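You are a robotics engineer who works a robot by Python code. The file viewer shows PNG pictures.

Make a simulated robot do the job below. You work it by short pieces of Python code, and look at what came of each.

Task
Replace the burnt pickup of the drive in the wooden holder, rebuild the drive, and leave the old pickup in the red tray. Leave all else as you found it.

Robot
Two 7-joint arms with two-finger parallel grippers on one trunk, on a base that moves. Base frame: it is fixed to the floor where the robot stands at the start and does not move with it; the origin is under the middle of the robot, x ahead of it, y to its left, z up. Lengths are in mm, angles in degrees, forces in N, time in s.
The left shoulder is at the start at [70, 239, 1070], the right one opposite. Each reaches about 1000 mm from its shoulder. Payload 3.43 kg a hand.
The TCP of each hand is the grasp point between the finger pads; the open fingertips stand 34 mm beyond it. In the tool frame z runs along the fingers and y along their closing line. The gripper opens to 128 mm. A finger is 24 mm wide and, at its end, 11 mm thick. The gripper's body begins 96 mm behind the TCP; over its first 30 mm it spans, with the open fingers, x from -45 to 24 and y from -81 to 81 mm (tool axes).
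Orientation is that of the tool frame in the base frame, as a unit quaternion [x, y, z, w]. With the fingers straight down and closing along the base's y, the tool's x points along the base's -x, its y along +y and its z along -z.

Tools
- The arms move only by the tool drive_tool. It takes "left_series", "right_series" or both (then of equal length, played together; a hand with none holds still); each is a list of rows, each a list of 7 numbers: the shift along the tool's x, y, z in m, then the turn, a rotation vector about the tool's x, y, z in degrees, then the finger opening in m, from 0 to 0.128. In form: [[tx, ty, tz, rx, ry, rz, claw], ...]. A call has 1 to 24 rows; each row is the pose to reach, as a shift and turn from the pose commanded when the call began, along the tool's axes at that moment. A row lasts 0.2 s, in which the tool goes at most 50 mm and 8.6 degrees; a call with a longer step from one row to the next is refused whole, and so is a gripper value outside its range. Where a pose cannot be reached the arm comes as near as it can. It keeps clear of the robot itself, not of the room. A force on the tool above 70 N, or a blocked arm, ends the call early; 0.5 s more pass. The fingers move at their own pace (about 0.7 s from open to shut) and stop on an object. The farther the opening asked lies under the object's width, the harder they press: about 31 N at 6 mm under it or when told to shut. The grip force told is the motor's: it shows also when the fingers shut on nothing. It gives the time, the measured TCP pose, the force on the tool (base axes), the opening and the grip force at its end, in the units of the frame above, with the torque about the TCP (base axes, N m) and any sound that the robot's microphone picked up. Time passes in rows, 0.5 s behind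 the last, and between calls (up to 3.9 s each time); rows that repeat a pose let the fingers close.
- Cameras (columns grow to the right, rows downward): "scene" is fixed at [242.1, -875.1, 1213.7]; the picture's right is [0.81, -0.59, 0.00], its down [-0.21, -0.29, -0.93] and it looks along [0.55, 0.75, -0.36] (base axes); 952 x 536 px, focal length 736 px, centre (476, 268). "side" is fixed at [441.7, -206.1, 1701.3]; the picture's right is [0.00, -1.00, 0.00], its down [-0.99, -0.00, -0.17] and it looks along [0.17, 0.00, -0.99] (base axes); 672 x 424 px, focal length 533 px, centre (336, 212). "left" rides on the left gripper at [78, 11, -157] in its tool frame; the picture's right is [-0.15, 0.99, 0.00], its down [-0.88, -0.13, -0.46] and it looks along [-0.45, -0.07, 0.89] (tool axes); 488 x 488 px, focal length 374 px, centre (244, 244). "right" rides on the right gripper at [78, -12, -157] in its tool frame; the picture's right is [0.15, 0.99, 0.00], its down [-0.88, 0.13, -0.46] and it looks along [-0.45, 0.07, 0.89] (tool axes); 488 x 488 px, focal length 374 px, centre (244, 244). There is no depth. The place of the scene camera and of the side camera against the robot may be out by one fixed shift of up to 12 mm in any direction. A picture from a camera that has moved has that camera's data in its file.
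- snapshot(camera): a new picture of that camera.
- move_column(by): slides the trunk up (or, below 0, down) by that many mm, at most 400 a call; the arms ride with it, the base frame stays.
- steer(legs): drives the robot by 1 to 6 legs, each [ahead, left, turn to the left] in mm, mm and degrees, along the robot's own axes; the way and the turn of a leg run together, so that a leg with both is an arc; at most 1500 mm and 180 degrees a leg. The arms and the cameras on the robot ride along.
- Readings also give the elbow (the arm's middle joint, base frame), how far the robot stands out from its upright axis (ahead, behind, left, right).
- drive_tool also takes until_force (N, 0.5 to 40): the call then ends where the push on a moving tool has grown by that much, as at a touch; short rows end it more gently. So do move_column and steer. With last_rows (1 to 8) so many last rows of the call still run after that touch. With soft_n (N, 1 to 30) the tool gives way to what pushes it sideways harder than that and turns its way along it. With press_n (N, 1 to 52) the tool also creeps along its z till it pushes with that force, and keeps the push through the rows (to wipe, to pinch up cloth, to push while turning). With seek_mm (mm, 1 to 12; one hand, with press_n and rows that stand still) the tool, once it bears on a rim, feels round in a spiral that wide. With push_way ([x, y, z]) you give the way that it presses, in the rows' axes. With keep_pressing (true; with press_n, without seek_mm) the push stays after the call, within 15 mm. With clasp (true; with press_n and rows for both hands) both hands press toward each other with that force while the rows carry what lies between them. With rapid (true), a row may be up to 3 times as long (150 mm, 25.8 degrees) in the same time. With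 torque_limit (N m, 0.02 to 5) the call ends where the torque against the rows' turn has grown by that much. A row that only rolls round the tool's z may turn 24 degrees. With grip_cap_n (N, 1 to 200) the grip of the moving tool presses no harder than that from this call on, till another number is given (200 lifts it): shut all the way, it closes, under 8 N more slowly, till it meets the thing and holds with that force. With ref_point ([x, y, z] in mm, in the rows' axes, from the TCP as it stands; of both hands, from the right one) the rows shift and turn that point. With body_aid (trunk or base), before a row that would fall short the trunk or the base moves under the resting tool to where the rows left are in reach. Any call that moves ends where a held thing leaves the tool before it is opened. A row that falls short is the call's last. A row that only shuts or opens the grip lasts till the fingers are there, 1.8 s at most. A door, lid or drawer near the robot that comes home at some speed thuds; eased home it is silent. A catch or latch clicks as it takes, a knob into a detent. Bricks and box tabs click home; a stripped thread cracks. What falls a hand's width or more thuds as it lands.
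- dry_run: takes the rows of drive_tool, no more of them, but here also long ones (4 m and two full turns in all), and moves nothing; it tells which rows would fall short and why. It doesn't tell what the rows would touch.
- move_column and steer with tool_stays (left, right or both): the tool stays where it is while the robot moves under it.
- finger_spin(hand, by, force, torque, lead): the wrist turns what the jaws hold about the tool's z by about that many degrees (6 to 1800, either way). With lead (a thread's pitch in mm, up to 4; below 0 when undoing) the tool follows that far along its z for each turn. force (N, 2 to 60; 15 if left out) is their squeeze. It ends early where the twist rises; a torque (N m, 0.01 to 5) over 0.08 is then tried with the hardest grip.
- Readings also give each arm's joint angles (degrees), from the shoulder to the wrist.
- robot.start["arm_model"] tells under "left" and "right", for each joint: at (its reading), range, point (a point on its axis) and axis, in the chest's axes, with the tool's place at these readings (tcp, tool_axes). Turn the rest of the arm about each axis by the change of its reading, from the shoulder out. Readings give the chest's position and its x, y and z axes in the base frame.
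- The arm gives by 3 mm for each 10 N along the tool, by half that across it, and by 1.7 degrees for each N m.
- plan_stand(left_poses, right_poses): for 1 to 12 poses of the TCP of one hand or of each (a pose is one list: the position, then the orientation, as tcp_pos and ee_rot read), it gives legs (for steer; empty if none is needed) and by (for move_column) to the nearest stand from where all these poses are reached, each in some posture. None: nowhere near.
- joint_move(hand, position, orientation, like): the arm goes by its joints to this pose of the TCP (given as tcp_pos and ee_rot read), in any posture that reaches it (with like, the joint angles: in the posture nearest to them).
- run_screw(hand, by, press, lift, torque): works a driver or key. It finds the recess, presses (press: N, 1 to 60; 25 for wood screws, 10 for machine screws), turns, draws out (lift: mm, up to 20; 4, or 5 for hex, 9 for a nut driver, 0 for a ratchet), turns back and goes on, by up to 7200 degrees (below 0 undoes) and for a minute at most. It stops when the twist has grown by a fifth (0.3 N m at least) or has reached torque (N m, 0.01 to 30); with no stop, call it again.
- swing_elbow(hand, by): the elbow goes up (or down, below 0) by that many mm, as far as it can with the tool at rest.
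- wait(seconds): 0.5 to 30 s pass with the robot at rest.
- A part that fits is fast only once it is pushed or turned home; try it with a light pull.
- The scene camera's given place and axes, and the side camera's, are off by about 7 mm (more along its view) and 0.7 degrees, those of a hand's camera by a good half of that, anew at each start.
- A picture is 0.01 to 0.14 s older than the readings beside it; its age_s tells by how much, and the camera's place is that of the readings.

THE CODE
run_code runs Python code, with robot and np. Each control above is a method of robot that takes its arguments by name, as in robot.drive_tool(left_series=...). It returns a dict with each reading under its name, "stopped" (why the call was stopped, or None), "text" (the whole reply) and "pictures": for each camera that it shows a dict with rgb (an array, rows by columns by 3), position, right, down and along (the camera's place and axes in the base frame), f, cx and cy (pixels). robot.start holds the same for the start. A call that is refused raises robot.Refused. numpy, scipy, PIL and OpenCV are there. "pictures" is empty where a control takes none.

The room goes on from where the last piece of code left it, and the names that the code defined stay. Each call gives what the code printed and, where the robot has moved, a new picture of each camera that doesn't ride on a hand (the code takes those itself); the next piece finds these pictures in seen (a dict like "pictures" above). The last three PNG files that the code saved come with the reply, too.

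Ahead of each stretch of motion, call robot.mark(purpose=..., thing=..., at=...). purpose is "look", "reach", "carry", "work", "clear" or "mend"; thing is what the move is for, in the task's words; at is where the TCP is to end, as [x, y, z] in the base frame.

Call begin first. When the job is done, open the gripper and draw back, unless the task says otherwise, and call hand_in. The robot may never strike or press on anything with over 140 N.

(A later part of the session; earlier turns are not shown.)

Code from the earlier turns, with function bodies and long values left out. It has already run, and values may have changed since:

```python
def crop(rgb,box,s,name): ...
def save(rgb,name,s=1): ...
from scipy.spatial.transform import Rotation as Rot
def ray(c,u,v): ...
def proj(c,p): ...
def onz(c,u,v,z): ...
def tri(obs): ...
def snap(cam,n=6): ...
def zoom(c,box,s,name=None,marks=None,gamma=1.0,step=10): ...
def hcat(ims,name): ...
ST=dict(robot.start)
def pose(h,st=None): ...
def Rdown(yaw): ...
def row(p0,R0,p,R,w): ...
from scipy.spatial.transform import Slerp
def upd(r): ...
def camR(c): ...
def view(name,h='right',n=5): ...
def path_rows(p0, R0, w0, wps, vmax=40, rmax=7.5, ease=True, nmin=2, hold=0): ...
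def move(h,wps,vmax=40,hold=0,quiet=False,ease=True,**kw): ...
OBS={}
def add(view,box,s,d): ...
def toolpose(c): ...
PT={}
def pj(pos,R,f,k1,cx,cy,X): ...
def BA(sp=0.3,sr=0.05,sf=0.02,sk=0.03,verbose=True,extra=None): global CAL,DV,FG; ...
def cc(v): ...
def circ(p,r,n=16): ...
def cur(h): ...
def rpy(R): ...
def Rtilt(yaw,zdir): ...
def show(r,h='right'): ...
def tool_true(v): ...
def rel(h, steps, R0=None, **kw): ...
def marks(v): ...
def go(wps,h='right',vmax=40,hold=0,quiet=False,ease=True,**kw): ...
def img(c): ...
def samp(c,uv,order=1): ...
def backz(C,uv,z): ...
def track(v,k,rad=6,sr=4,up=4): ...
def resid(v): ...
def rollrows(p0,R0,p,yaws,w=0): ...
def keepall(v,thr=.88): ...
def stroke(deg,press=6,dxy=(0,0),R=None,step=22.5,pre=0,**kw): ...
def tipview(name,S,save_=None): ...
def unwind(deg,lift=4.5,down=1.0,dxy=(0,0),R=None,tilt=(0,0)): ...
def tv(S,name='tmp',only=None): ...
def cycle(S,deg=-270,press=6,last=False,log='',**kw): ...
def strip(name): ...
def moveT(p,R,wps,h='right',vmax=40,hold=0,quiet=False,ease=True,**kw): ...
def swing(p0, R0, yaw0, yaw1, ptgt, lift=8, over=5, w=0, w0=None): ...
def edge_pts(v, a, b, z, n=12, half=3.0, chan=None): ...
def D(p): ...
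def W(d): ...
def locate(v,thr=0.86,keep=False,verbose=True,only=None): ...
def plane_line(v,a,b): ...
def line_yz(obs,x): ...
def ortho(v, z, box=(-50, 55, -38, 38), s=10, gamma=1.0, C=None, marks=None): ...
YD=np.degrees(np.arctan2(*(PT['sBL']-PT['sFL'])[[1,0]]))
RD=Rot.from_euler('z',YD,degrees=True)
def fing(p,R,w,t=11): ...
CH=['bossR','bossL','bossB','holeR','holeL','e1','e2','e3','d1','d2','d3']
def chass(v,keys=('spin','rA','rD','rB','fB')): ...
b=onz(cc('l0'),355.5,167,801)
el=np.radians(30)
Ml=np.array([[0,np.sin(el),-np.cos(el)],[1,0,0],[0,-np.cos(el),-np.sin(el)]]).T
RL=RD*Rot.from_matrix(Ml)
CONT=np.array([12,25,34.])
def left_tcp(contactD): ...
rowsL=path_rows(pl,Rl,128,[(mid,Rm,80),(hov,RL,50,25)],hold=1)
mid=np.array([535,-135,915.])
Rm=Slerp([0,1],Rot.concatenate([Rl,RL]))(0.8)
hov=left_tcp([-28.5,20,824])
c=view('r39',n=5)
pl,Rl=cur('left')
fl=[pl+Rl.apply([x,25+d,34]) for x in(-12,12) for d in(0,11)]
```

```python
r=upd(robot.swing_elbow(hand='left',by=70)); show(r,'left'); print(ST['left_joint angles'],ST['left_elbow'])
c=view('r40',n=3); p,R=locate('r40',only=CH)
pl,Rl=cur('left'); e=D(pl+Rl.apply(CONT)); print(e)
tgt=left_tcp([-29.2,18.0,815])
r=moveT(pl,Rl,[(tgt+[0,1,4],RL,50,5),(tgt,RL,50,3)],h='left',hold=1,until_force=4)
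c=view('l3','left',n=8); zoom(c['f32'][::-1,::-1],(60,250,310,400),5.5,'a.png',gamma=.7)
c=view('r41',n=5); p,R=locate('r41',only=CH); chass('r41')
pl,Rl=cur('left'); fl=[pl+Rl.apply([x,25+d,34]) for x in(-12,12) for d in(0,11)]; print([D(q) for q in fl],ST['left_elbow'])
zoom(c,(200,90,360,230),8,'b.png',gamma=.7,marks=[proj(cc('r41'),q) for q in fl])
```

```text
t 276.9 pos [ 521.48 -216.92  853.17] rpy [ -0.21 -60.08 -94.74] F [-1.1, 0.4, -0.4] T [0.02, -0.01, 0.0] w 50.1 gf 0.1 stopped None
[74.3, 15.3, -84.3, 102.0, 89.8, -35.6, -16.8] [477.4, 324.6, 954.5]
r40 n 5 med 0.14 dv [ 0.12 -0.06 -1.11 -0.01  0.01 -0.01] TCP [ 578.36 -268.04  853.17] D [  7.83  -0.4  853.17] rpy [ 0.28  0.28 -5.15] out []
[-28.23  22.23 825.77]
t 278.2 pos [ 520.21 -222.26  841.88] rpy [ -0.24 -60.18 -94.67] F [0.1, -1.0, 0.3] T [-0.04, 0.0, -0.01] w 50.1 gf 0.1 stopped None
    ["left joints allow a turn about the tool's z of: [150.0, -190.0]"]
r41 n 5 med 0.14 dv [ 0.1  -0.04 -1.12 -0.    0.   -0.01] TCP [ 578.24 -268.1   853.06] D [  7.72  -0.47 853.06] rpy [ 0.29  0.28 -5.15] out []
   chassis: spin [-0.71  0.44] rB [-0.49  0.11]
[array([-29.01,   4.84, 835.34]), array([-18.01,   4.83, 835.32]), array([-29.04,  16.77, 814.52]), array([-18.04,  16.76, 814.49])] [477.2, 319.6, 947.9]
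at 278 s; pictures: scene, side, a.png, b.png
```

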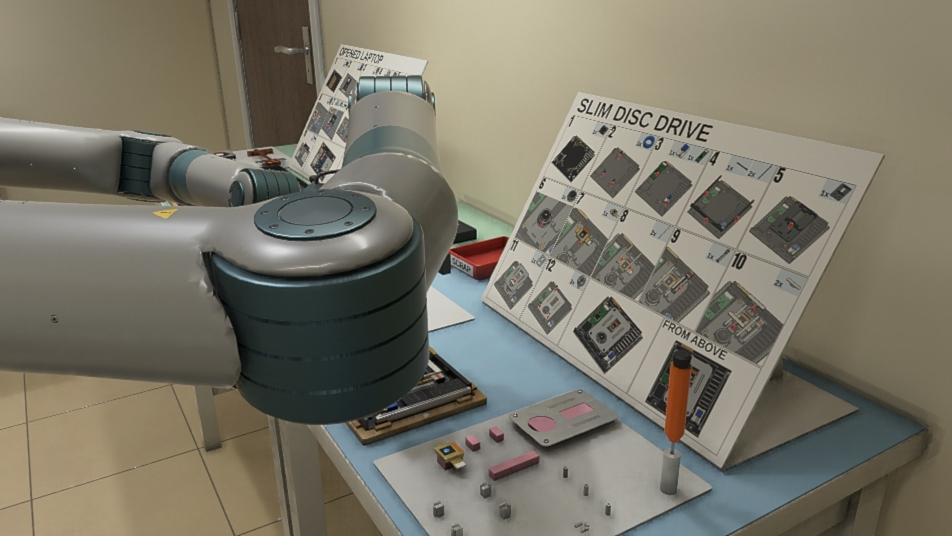

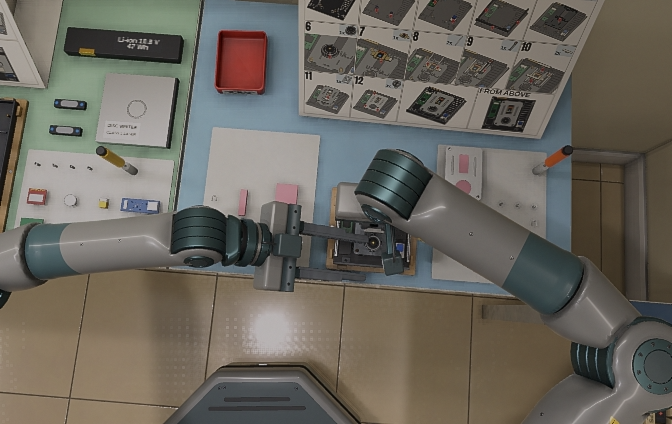

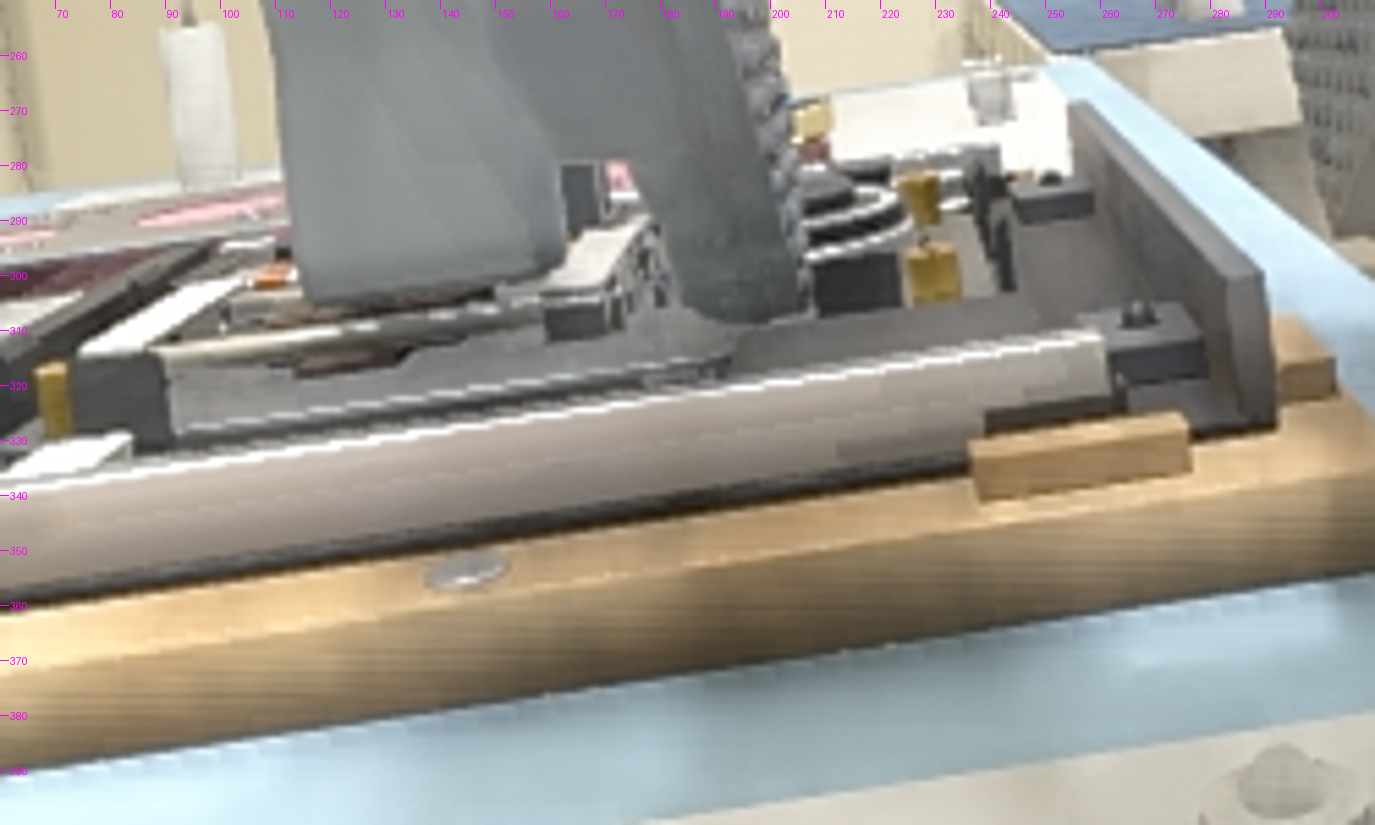

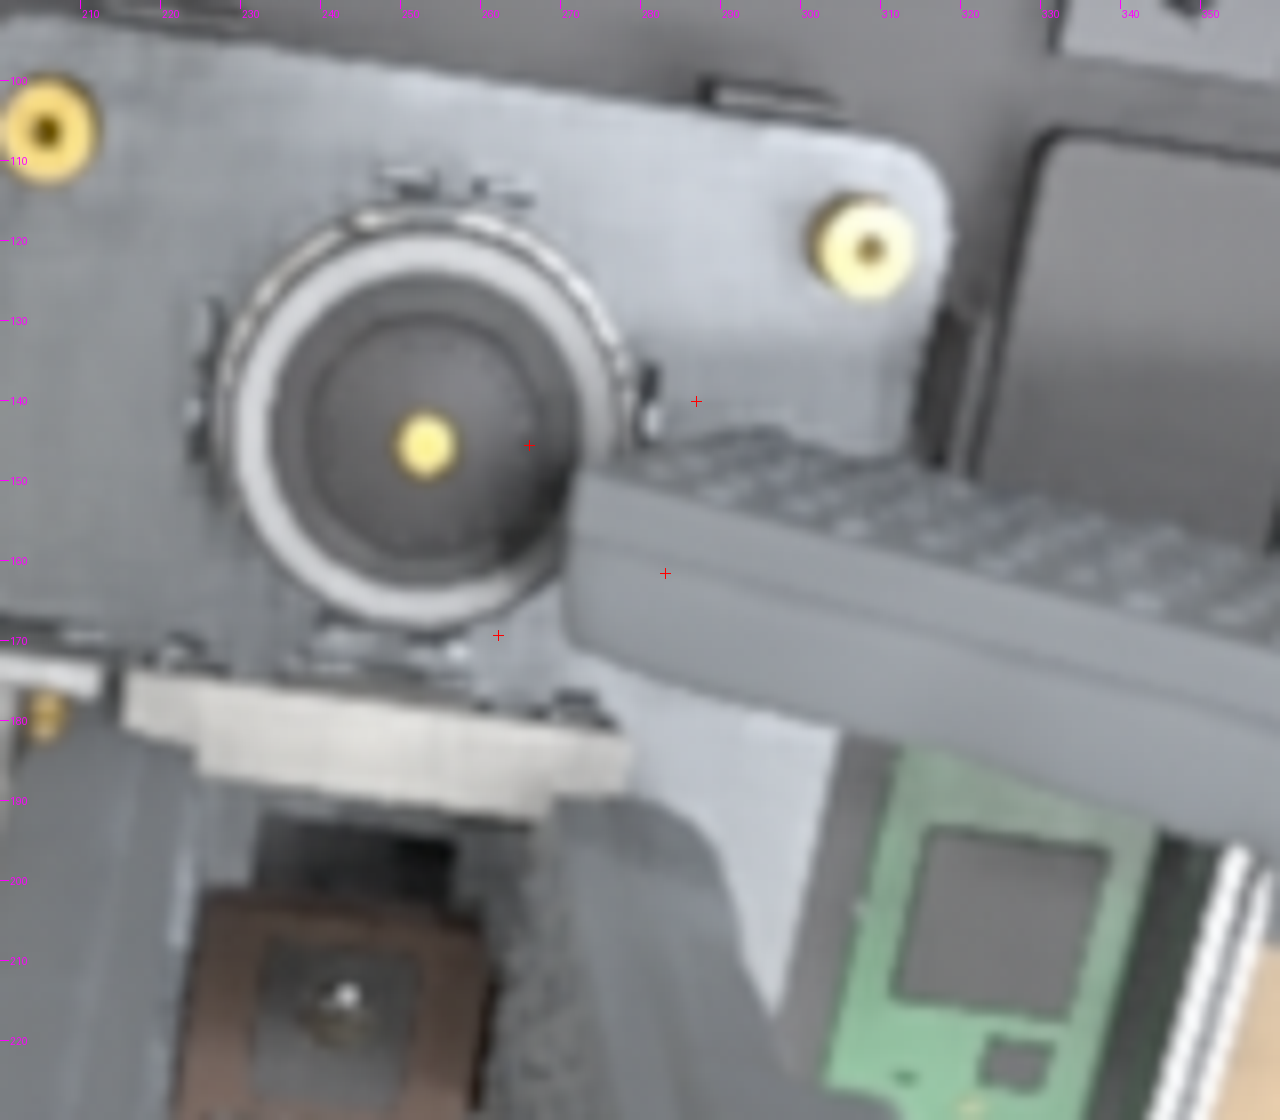

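```python
robot.mark(purpose='work',thing='hold the chassis down',at=left_tcp([-29,16,811.5]).tolist())
pl,Rl=cur('left')
sh=Rl.inv().apply(RD.apply([0,-1.2,-1.0]))/1000
way=Rl.inv().apply([0,0,-1]).tolist()
rows=[[*sh,0,0,0,0.05]]*6
r=upd(robot.drive_tool(left_series=rows,press_n=14,push_way=way,keep_pressing=True)); show(r,'left')
c=view('l4','left',n=8); zoom(c['f32'][::-1,::-1],(50,240,300,370),5.5,'a.png',gamma=.7)
c=view('r42',n=5); p,R=locate('r42',only=CH); chass('r42')
pl,Rl=cur('left'); fl=[pl+Rl.apply([x,25+d,34]) for x in(-12,12) for d in(0,11)]; print([D(q) for q in fl],ST['left_elbow'])
zoom(c,(190,90,360,280),7,'b.png',gamma=.7)
```

```text
t 279.6 pos [ 520.5  -222.75  840.39] rpy [  2.05 -60.67 -96.69] F [-1.1, 0.4, 13.4] T [-0.32, -0.3, 0.0] w 50.1 gf 0.1 stopped None
    ["left joints allow a turn about the tool's z of: [150.0, -190.0]"]
r42 n 4 med 0.14 dv [ 0.15 -0.   -1.18 -0.01  0.01  0.  ] TCP [ 577.91 -267.89  853.11] D [  7.37  -0.29 853.11] rpy [ 0.27  0.27 -5.13] out []
   chassis: spin [-0.7   0.34] rB [-0.31  0.06]
[array([-28.58,   4.31, 834.64]), array([-17.58,   4.29, 834.83]), array([-28.2 ,  16.06, 813.72]), array([-17.2 ,  16.04, 813.91])] [473.3, 317.7, 941.5]
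at 280 s; pictures: scene, side, a.png, b.png
```

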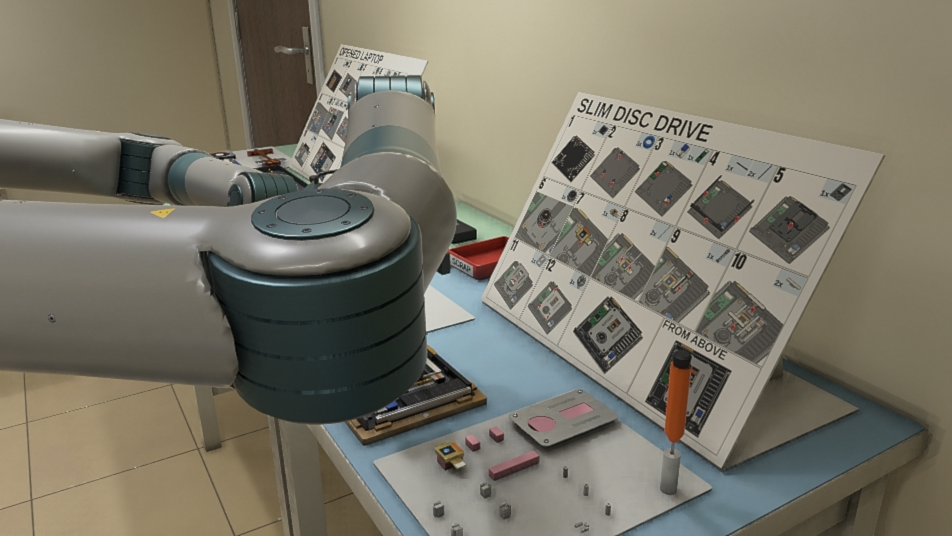

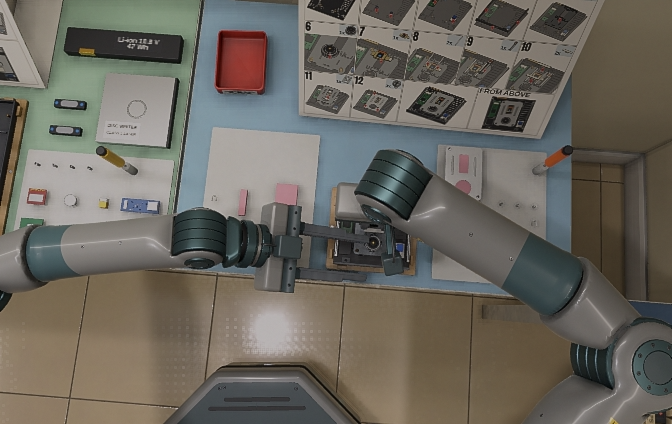

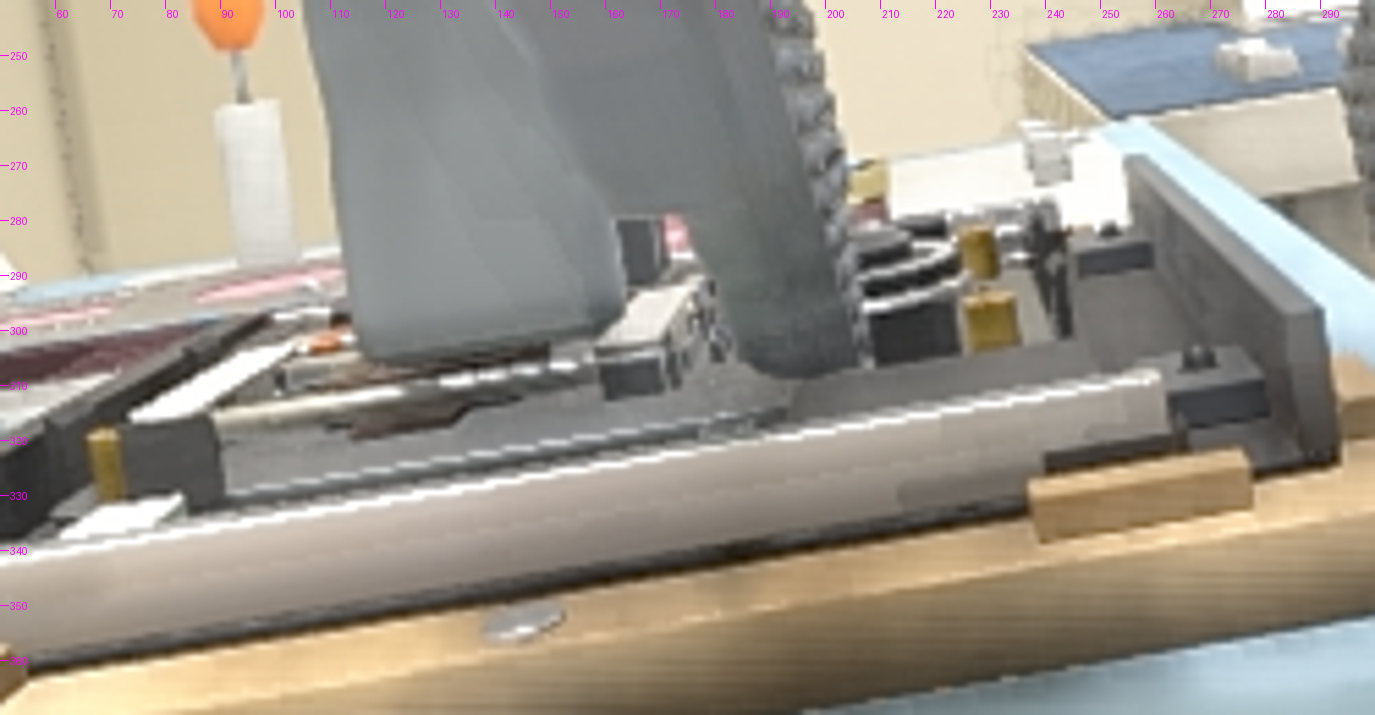

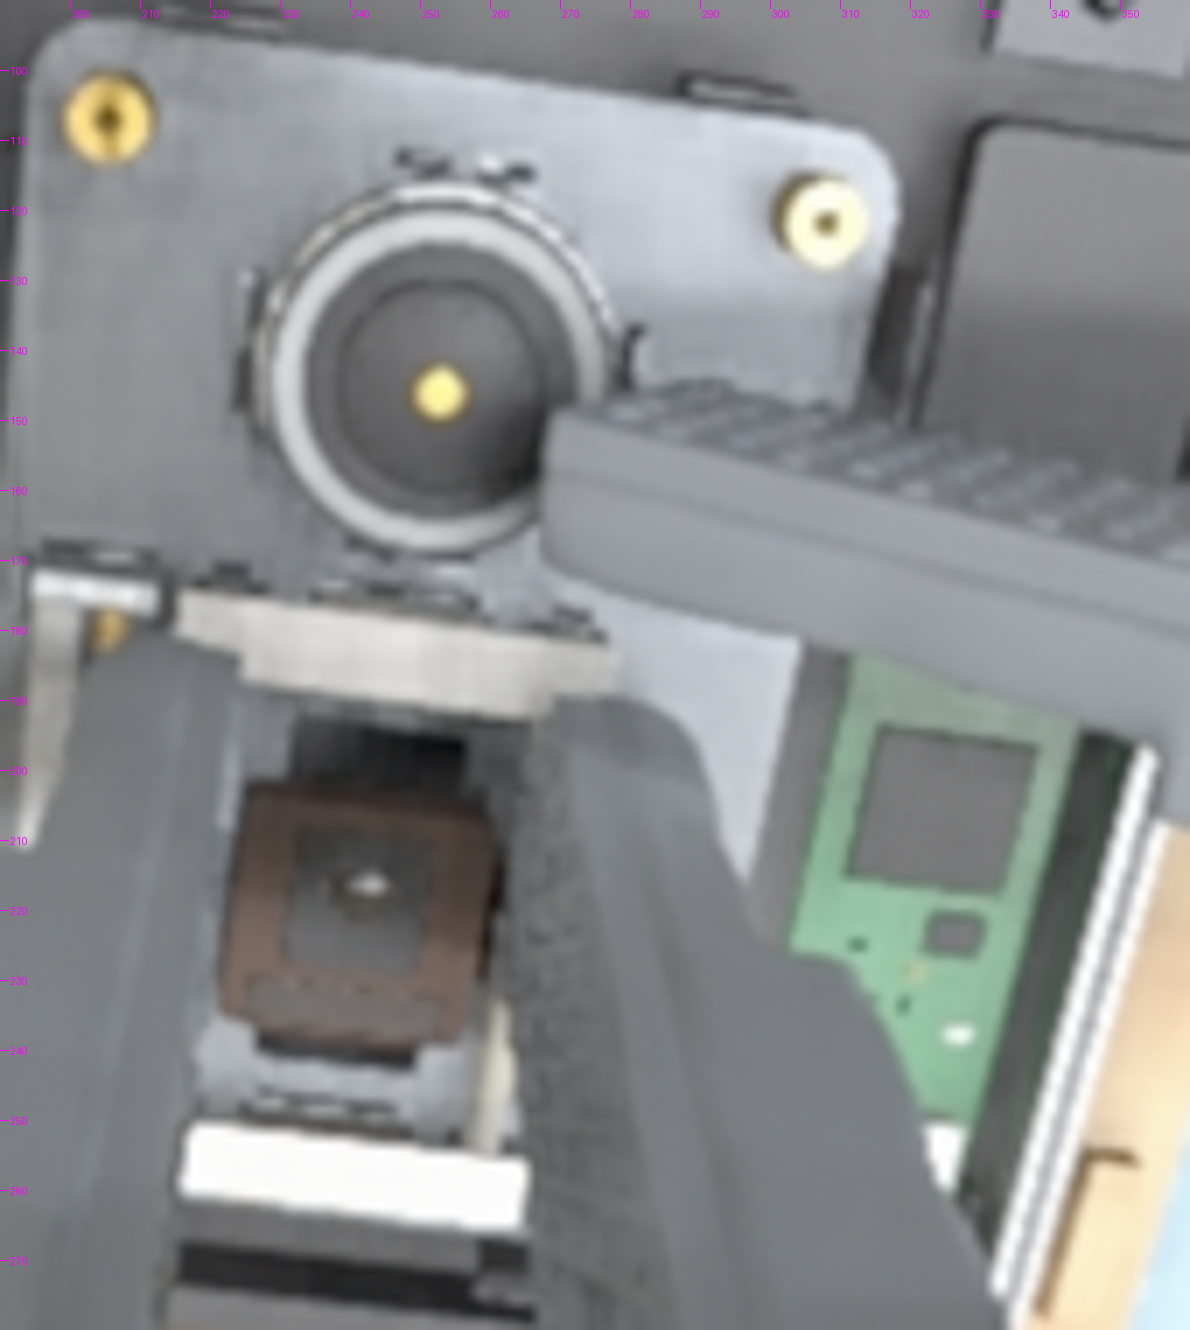

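```python
add('r27',(150,60),6,dict(blue=(119,440),yA=(39,228),yB=(236,256),yC=(213,539),yD=(30,513)))
add('r22',(220,0),6,dict(blue=(269,164),yD=(191,251),yC=(339,254),gA=(765,942),gB=(993,945),gC=(990,982),gD=(757,980)))
add('r5',(230,0),6,dict(blue=(346,476),yA=(252,343),yB=(390,311),yC=(419,532),yD=(287,559),gA=(930,1044),gB=(1149,1000),gC=(1151,1030),gD=(934,1071)))
add('r18',(190,40),6,dict(blue=(1070,219),yD=(1005,121),yA=(1230,158),yB=(1181,327),yC=(961,288)))
add('r6',(185,0),6,dict(gB=(1162,117),gC=(1201,111),gD=(1211,420),gA=(1170,425)))
for k in 'blue yA yB yC yD gA gB gC gD'.split():
    PT[k],e=tri([(cc(v),*OBS[k][v]) for v in OBS[k]]); print(k,D(PT[k]),np.abs(e).max())
CH=['bossR','bossL','bossB','holeR','holeL','e1','e2','e3','d1','d2','d3','yA','yB','yC','yD','gA','gB','cB','cC']
p,R=locate('r42',only=CH)
robot.mark(purpose='reach',thing='front rod clamp bar',at=W([6.6,-0.3,850]).tolist())
d=W([6.7,-0.3,851.6])-p; rv=(Rdown(YD)*R.inv()).as_rotvec(degrees=True)
r=rel('right',[(d*[1,1,0],30,rv),(d*[1,1,0],37,rv),(d*[1,1,0],37,rv),(d,37,rv),(d,37,rv)],R0=R); print(r['left_ft_force'])
c=view('r43',n=5); p,R=locate('r43',only=CH); chass('r43')
zoom(c,(170,160,320,280),9,'a.png',gamma=.8)
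```

```text
blue [-30.   -44.91 815.23] 0.4
yA [-46.12 -53.24 811.18] 0.2
yB [-46.23 -36.54 810.8 ] 0.5
yC [-21.66 -36.65 811.32] 0.4
yD [-21.77 -53.05 811.67] 0.4
gA [ 52.97  19.86 817.35] 0.5
gB [ 52.87  47.91 817.89] 0.6
gC [ 56.71  47.77 818.96] 0.3
gD [ 57.06  19.65 817.88] 0.4
r42 n 10 med 0.22 dv [ 0.1  -0.04 -1.03  0.01  0.   -0.03] TCP [ 577.89 -267.93  853.28] D [  7.36  -0.33 853.28] rpy [ 0.29  0.26 -5.17] out []
t 281.4 pos [ 577.35 -268.01  849.98] rpy [-0.   -0.28 -4.52] F [-0.8, -0.6, -0.3] T [0.02, -0.04, 0.01] w 36.7 gf 0.2 stopped None
    ["right joints allow a turn about the tool's z of: [280.0, -50.0]"]
[0.6, -0.6, 12.8]
r43 n 12 med 0.33 dv [ 0.17  0.96  0.59  0.06  0.01 -0.09] TCP [ 577.51 -267.02  850.57] D [  6.9    0.55 850.57] rpy [ 0.05 -0.27 -4.6 ] out []
   chassis: spin [-0.66  0.31] rA [-0.06  0.17] rD [-0.16  0.05] rB [-0.59  0.2 ] fB [-0.85  1.11]
at 281 s; pictures: scene, side, a.png
```

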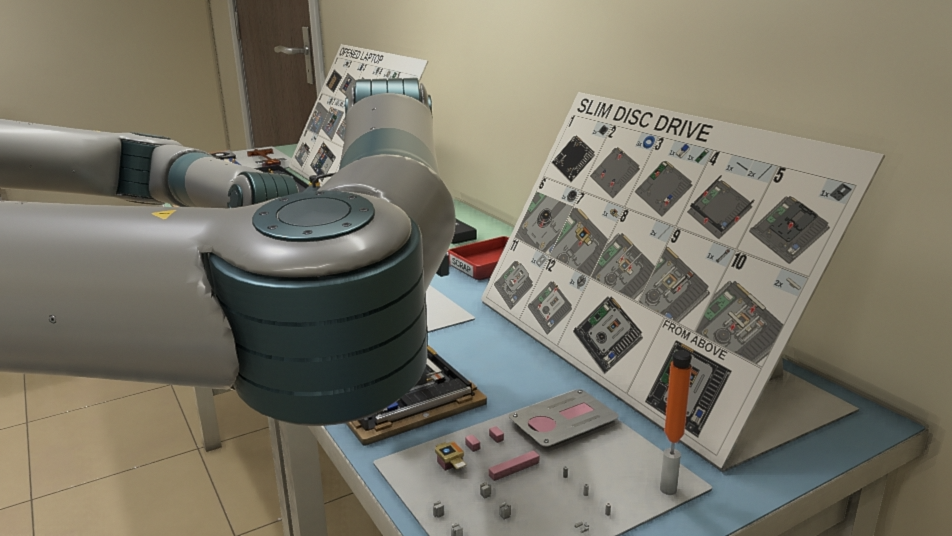

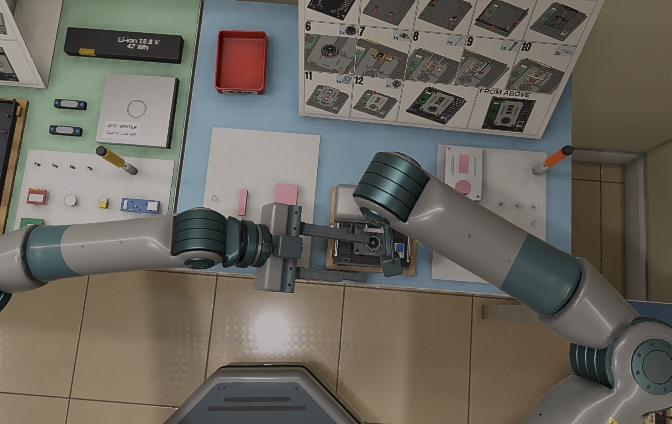

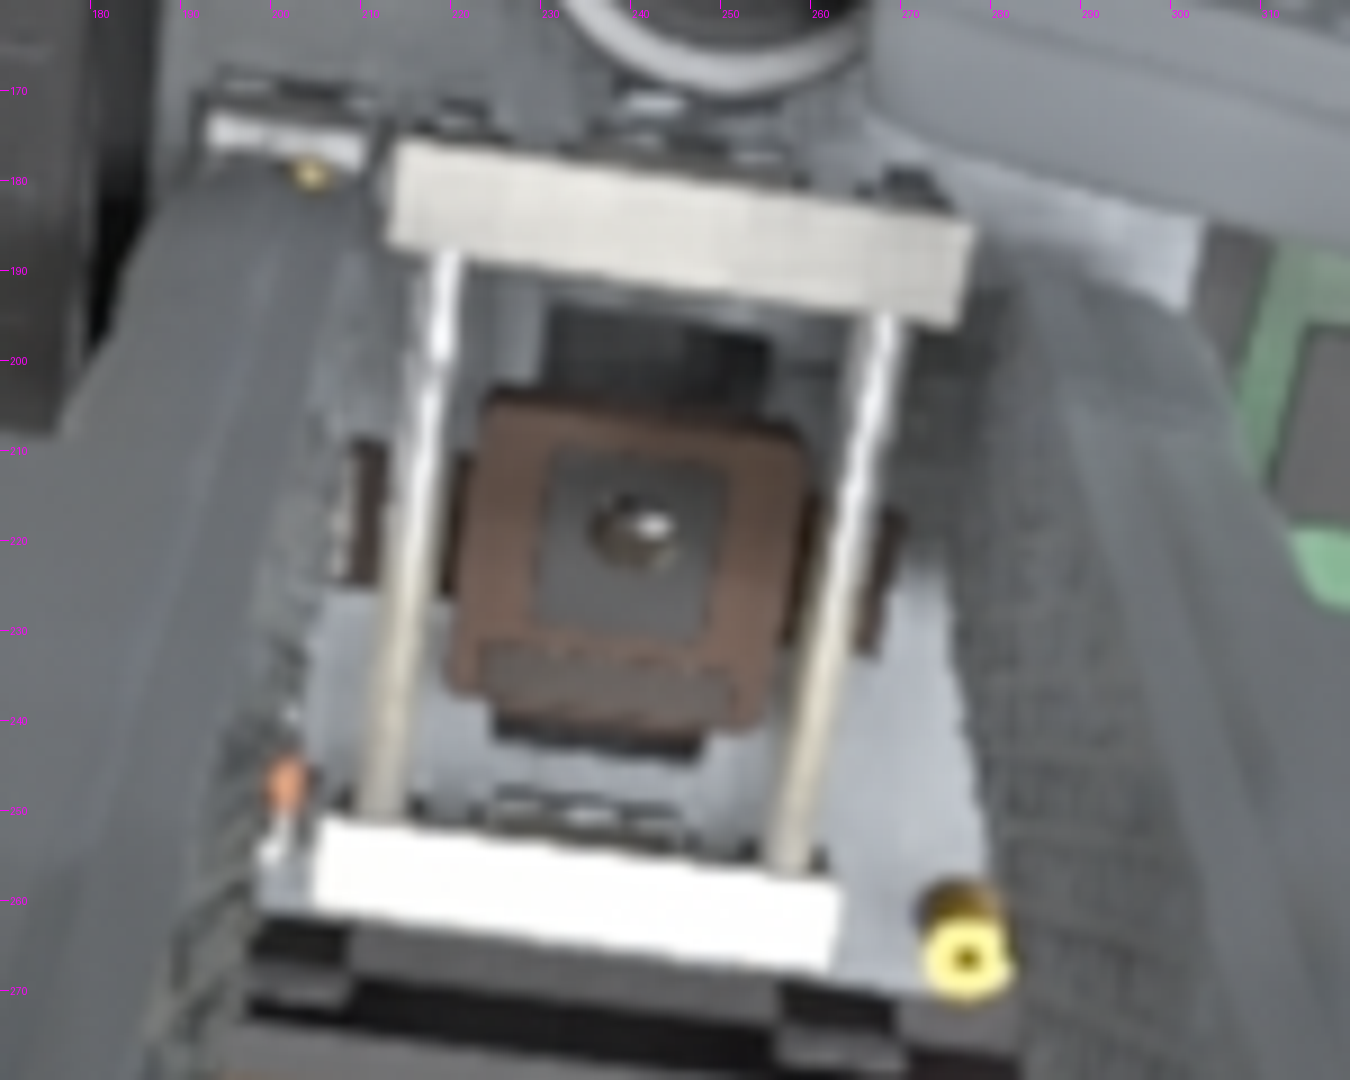

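```python
import inspect
c=view('r44'); p,R=locate('r44',only=CH); print(D(p),rpy(R))
save(c['rgb'],'a.png',2)
l=snap('left',3); save(l['rgb'],'b.png',2)
s=snap('scene',2); save(s['rgb'],'c.png',1)
```

```text
r44 n 12 med 0.33 dv [ 0.17  0.96  0.59  0.06  0.01 -0.09] TCP [ 577.51 -267.02  850.57] D [  6.9    0.55 850.57] rpy [ 0.05 -0.27 -4.6 ] out []
[  6.9    0.55 850.57] [ 0.05 -0.27 -4.6 ]
at 281 s; pictures: a.png, b.png, c.png
```

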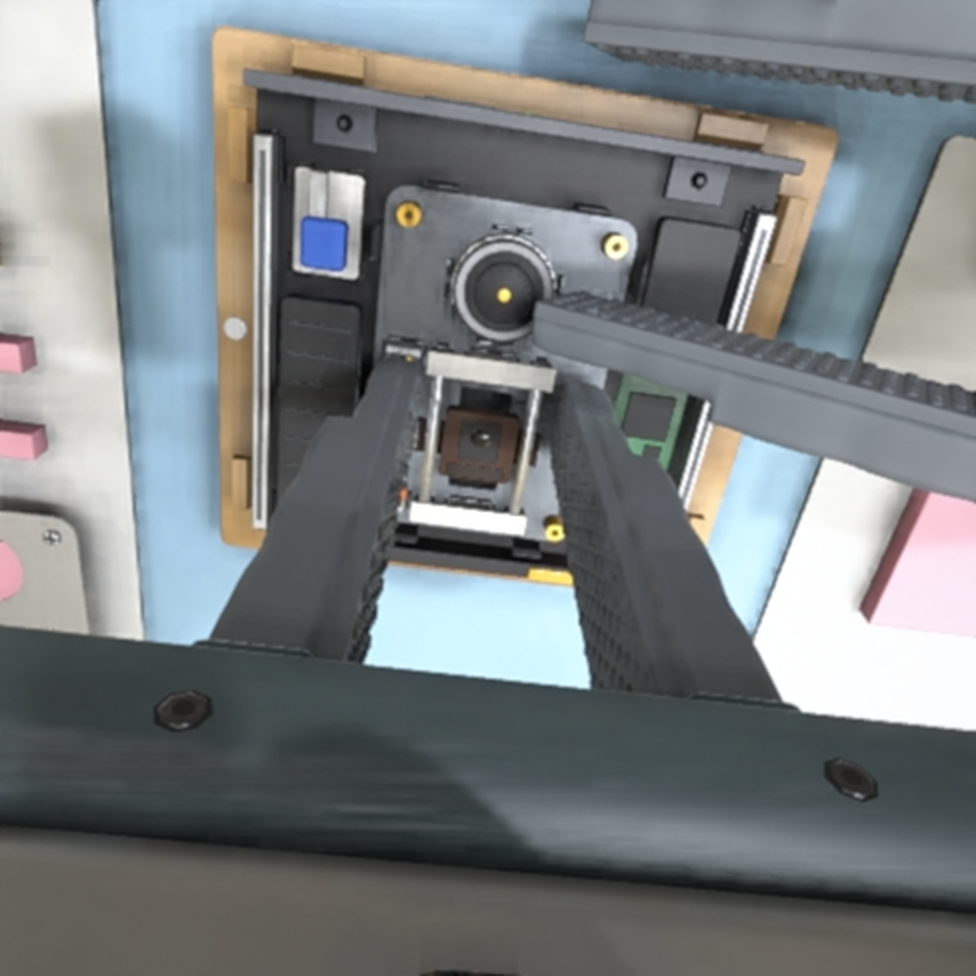

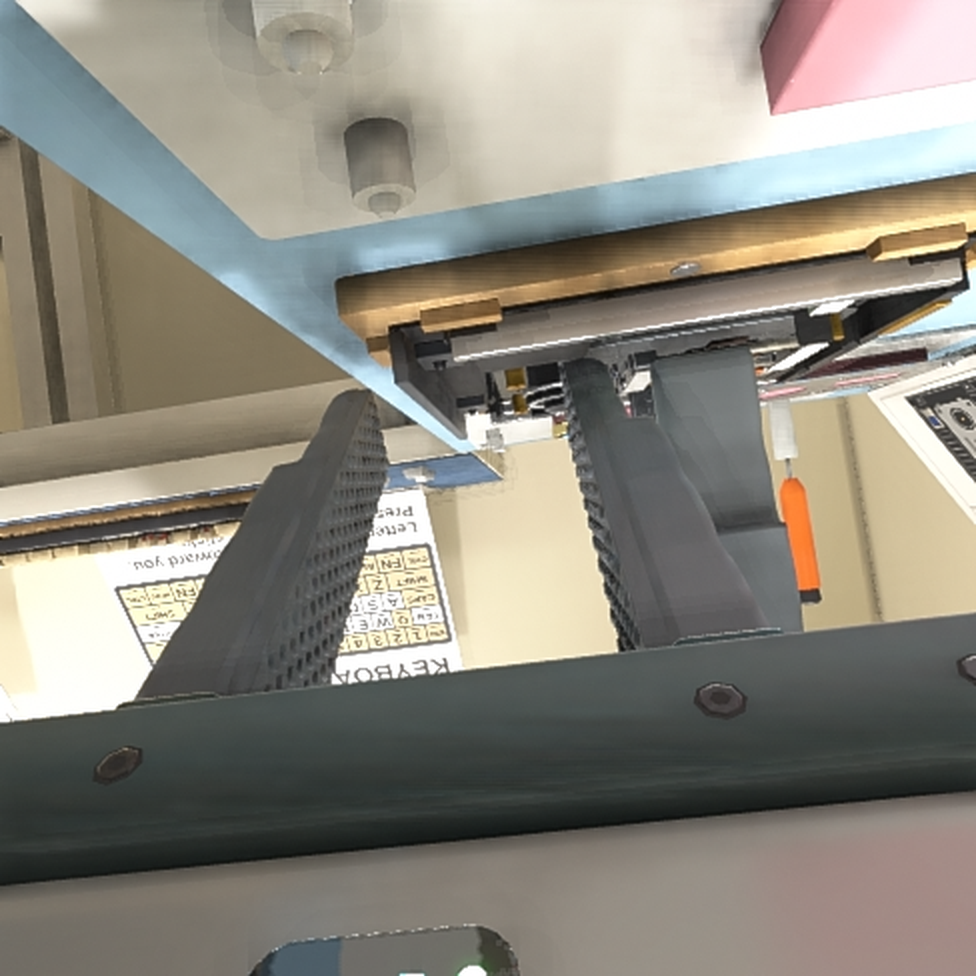

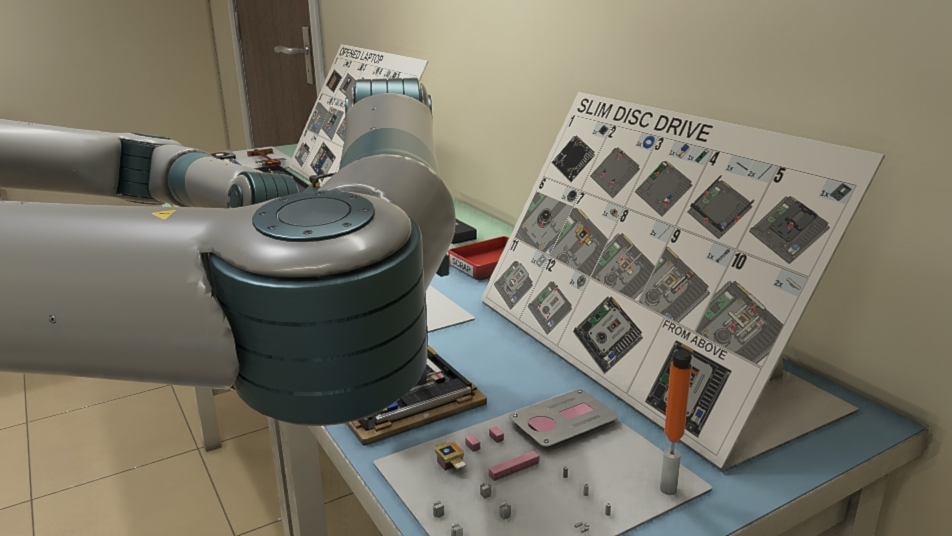

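```python
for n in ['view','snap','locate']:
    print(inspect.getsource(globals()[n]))
zoom(c,(180,160,300,290),8,'a.png')
zoom(l['f32'][::-1,::-1],(50,240,300,370),4,'b.png')
ortho('r38',816.5,box=(-15,50,-32,32),s=14).save('c.png')
print(ST)
```

```text
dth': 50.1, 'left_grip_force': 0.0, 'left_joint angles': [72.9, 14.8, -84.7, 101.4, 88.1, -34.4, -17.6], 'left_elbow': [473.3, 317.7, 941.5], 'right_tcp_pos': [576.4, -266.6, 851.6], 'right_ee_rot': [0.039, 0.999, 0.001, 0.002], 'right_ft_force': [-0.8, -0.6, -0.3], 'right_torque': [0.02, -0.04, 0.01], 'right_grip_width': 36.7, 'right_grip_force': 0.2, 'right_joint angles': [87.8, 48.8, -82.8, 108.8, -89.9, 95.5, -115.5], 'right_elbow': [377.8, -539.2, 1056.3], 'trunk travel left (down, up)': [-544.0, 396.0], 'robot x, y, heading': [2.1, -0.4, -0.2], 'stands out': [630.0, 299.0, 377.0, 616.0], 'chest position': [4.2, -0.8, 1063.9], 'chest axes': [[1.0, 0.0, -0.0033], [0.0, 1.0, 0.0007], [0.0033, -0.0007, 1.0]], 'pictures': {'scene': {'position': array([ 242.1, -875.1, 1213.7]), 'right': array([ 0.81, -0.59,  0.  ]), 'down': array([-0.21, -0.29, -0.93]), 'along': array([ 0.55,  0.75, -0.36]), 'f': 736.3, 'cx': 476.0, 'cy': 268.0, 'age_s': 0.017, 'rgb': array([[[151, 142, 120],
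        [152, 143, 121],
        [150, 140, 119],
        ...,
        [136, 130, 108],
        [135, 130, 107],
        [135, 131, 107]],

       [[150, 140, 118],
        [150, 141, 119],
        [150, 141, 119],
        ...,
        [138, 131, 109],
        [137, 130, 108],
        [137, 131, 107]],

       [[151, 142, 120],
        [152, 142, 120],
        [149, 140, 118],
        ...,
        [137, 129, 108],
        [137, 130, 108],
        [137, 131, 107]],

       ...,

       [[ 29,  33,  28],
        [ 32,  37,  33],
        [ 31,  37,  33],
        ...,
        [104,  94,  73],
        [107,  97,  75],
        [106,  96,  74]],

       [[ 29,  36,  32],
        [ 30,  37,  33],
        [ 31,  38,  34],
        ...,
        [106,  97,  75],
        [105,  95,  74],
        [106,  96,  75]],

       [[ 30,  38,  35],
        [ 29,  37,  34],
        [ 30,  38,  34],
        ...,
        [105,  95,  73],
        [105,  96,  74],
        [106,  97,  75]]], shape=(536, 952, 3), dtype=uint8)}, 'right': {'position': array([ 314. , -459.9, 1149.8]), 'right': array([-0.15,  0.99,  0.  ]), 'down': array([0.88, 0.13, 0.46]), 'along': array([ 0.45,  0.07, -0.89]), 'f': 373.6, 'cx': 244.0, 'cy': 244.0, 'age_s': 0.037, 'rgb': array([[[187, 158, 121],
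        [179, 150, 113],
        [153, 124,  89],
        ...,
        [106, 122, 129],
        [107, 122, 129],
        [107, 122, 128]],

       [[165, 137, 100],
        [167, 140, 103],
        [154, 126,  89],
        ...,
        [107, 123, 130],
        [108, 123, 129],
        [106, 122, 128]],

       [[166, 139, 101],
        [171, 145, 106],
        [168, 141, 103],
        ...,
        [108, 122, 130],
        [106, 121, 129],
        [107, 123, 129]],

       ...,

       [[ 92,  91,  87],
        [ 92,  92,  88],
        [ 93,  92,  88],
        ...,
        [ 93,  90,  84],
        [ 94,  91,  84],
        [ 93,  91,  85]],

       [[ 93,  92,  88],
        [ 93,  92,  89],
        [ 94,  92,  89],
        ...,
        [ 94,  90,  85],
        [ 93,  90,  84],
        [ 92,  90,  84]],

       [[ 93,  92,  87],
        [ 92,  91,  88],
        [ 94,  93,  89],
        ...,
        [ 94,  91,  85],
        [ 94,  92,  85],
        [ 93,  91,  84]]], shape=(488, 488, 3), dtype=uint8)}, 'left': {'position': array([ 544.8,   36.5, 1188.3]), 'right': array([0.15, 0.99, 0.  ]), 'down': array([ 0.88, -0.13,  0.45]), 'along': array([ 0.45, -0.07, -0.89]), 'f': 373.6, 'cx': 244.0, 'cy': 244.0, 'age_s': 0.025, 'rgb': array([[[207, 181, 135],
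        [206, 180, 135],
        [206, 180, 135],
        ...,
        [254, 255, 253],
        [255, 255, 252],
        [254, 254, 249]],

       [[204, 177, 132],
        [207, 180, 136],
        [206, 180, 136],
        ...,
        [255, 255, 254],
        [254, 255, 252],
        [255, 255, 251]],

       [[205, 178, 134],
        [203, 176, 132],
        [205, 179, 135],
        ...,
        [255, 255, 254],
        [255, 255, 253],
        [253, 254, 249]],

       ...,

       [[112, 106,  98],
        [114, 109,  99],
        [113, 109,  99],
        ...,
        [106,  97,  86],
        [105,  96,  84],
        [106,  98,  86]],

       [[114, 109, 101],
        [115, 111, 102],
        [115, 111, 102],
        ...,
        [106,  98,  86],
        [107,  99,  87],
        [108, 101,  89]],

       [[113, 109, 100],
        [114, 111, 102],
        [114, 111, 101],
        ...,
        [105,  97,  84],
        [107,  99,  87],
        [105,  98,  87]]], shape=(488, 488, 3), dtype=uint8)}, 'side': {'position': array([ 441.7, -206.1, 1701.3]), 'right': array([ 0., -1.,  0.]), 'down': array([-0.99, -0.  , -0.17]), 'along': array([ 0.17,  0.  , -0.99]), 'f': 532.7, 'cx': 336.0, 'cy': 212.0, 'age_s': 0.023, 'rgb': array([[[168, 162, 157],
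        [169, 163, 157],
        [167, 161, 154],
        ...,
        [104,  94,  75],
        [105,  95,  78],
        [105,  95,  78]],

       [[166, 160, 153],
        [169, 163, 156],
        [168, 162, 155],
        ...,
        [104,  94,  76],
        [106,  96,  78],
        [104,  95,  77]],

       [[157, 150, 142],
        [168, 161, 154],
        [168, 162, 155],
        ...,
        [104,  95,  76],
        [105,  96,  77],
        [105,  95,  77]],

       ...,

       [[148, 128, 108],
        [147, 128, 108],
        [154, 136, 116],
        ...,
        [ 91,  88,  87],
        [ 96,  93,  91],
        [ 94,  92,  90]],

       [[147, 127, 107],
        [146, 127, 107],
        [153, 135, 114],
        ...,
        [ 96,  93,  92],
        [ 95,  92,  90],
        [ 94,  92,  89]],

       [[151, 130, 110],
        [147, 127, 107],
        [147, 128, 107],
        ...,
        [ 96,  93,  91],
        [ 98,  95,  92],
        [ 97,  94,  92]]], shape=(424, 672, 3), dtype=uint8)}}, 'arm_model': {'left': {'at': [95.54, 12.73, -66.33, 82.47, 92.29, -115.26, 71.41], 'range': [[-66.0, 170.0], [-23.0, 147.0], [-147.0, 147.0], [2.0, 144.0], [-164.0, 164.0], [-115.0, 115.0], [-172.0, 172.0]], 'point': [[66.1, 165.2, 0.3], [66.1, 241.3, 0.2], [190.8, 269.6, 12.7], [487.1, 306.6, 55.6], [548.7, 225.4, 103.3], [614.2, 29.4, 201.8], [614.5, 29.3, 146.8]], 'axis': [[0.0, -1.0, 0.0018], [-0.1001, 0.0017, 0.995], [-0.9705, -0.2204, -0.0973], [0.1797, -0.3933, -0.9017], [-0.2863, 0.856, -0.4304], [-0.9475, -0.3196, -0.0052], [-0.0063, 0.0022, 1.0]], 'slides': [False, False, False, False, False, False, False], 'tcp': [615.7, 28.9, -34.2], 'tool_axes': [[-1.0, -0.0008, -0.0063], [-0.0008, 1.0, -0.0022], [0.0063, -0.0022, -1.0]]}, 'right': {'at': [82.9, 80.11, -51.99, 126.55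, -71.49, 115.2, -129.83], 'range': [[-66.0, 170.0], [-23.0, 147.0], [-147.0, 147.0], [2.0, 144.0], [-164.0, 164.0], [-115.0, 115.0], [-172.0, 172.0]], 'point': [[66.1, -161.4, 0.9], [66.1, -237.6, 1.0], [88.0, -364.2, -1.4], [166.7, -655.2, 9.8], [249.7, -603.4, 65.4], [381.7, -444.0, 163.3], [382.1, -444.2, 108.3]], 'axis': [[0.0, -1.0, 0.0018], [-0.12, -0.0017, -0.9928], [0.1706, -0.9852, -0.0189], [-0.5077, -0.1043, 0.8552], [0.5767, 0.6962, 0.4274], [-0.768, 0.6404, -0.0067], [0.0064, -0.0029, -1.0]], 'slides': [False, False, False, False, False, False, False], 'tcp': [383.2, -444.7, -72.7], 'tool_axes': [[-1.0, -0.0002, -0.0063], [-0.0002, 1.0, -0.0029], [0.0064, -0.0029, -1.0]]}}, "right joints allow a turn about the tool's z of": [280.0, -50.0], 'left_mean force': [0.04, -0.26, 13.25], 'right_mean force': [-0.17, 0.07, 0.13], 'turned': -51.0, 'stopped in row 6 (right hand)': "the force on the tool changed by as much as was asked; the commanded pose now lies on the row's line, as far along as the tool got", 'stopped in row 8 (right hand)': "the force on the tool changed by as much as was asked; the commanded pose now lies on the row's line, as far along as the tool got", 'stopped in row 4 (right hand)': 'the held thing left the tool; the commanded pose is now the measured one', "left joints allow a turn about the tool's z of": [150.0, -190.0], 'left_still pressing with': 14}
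at 281 s; pictures: a.png, b.png, c.png
```

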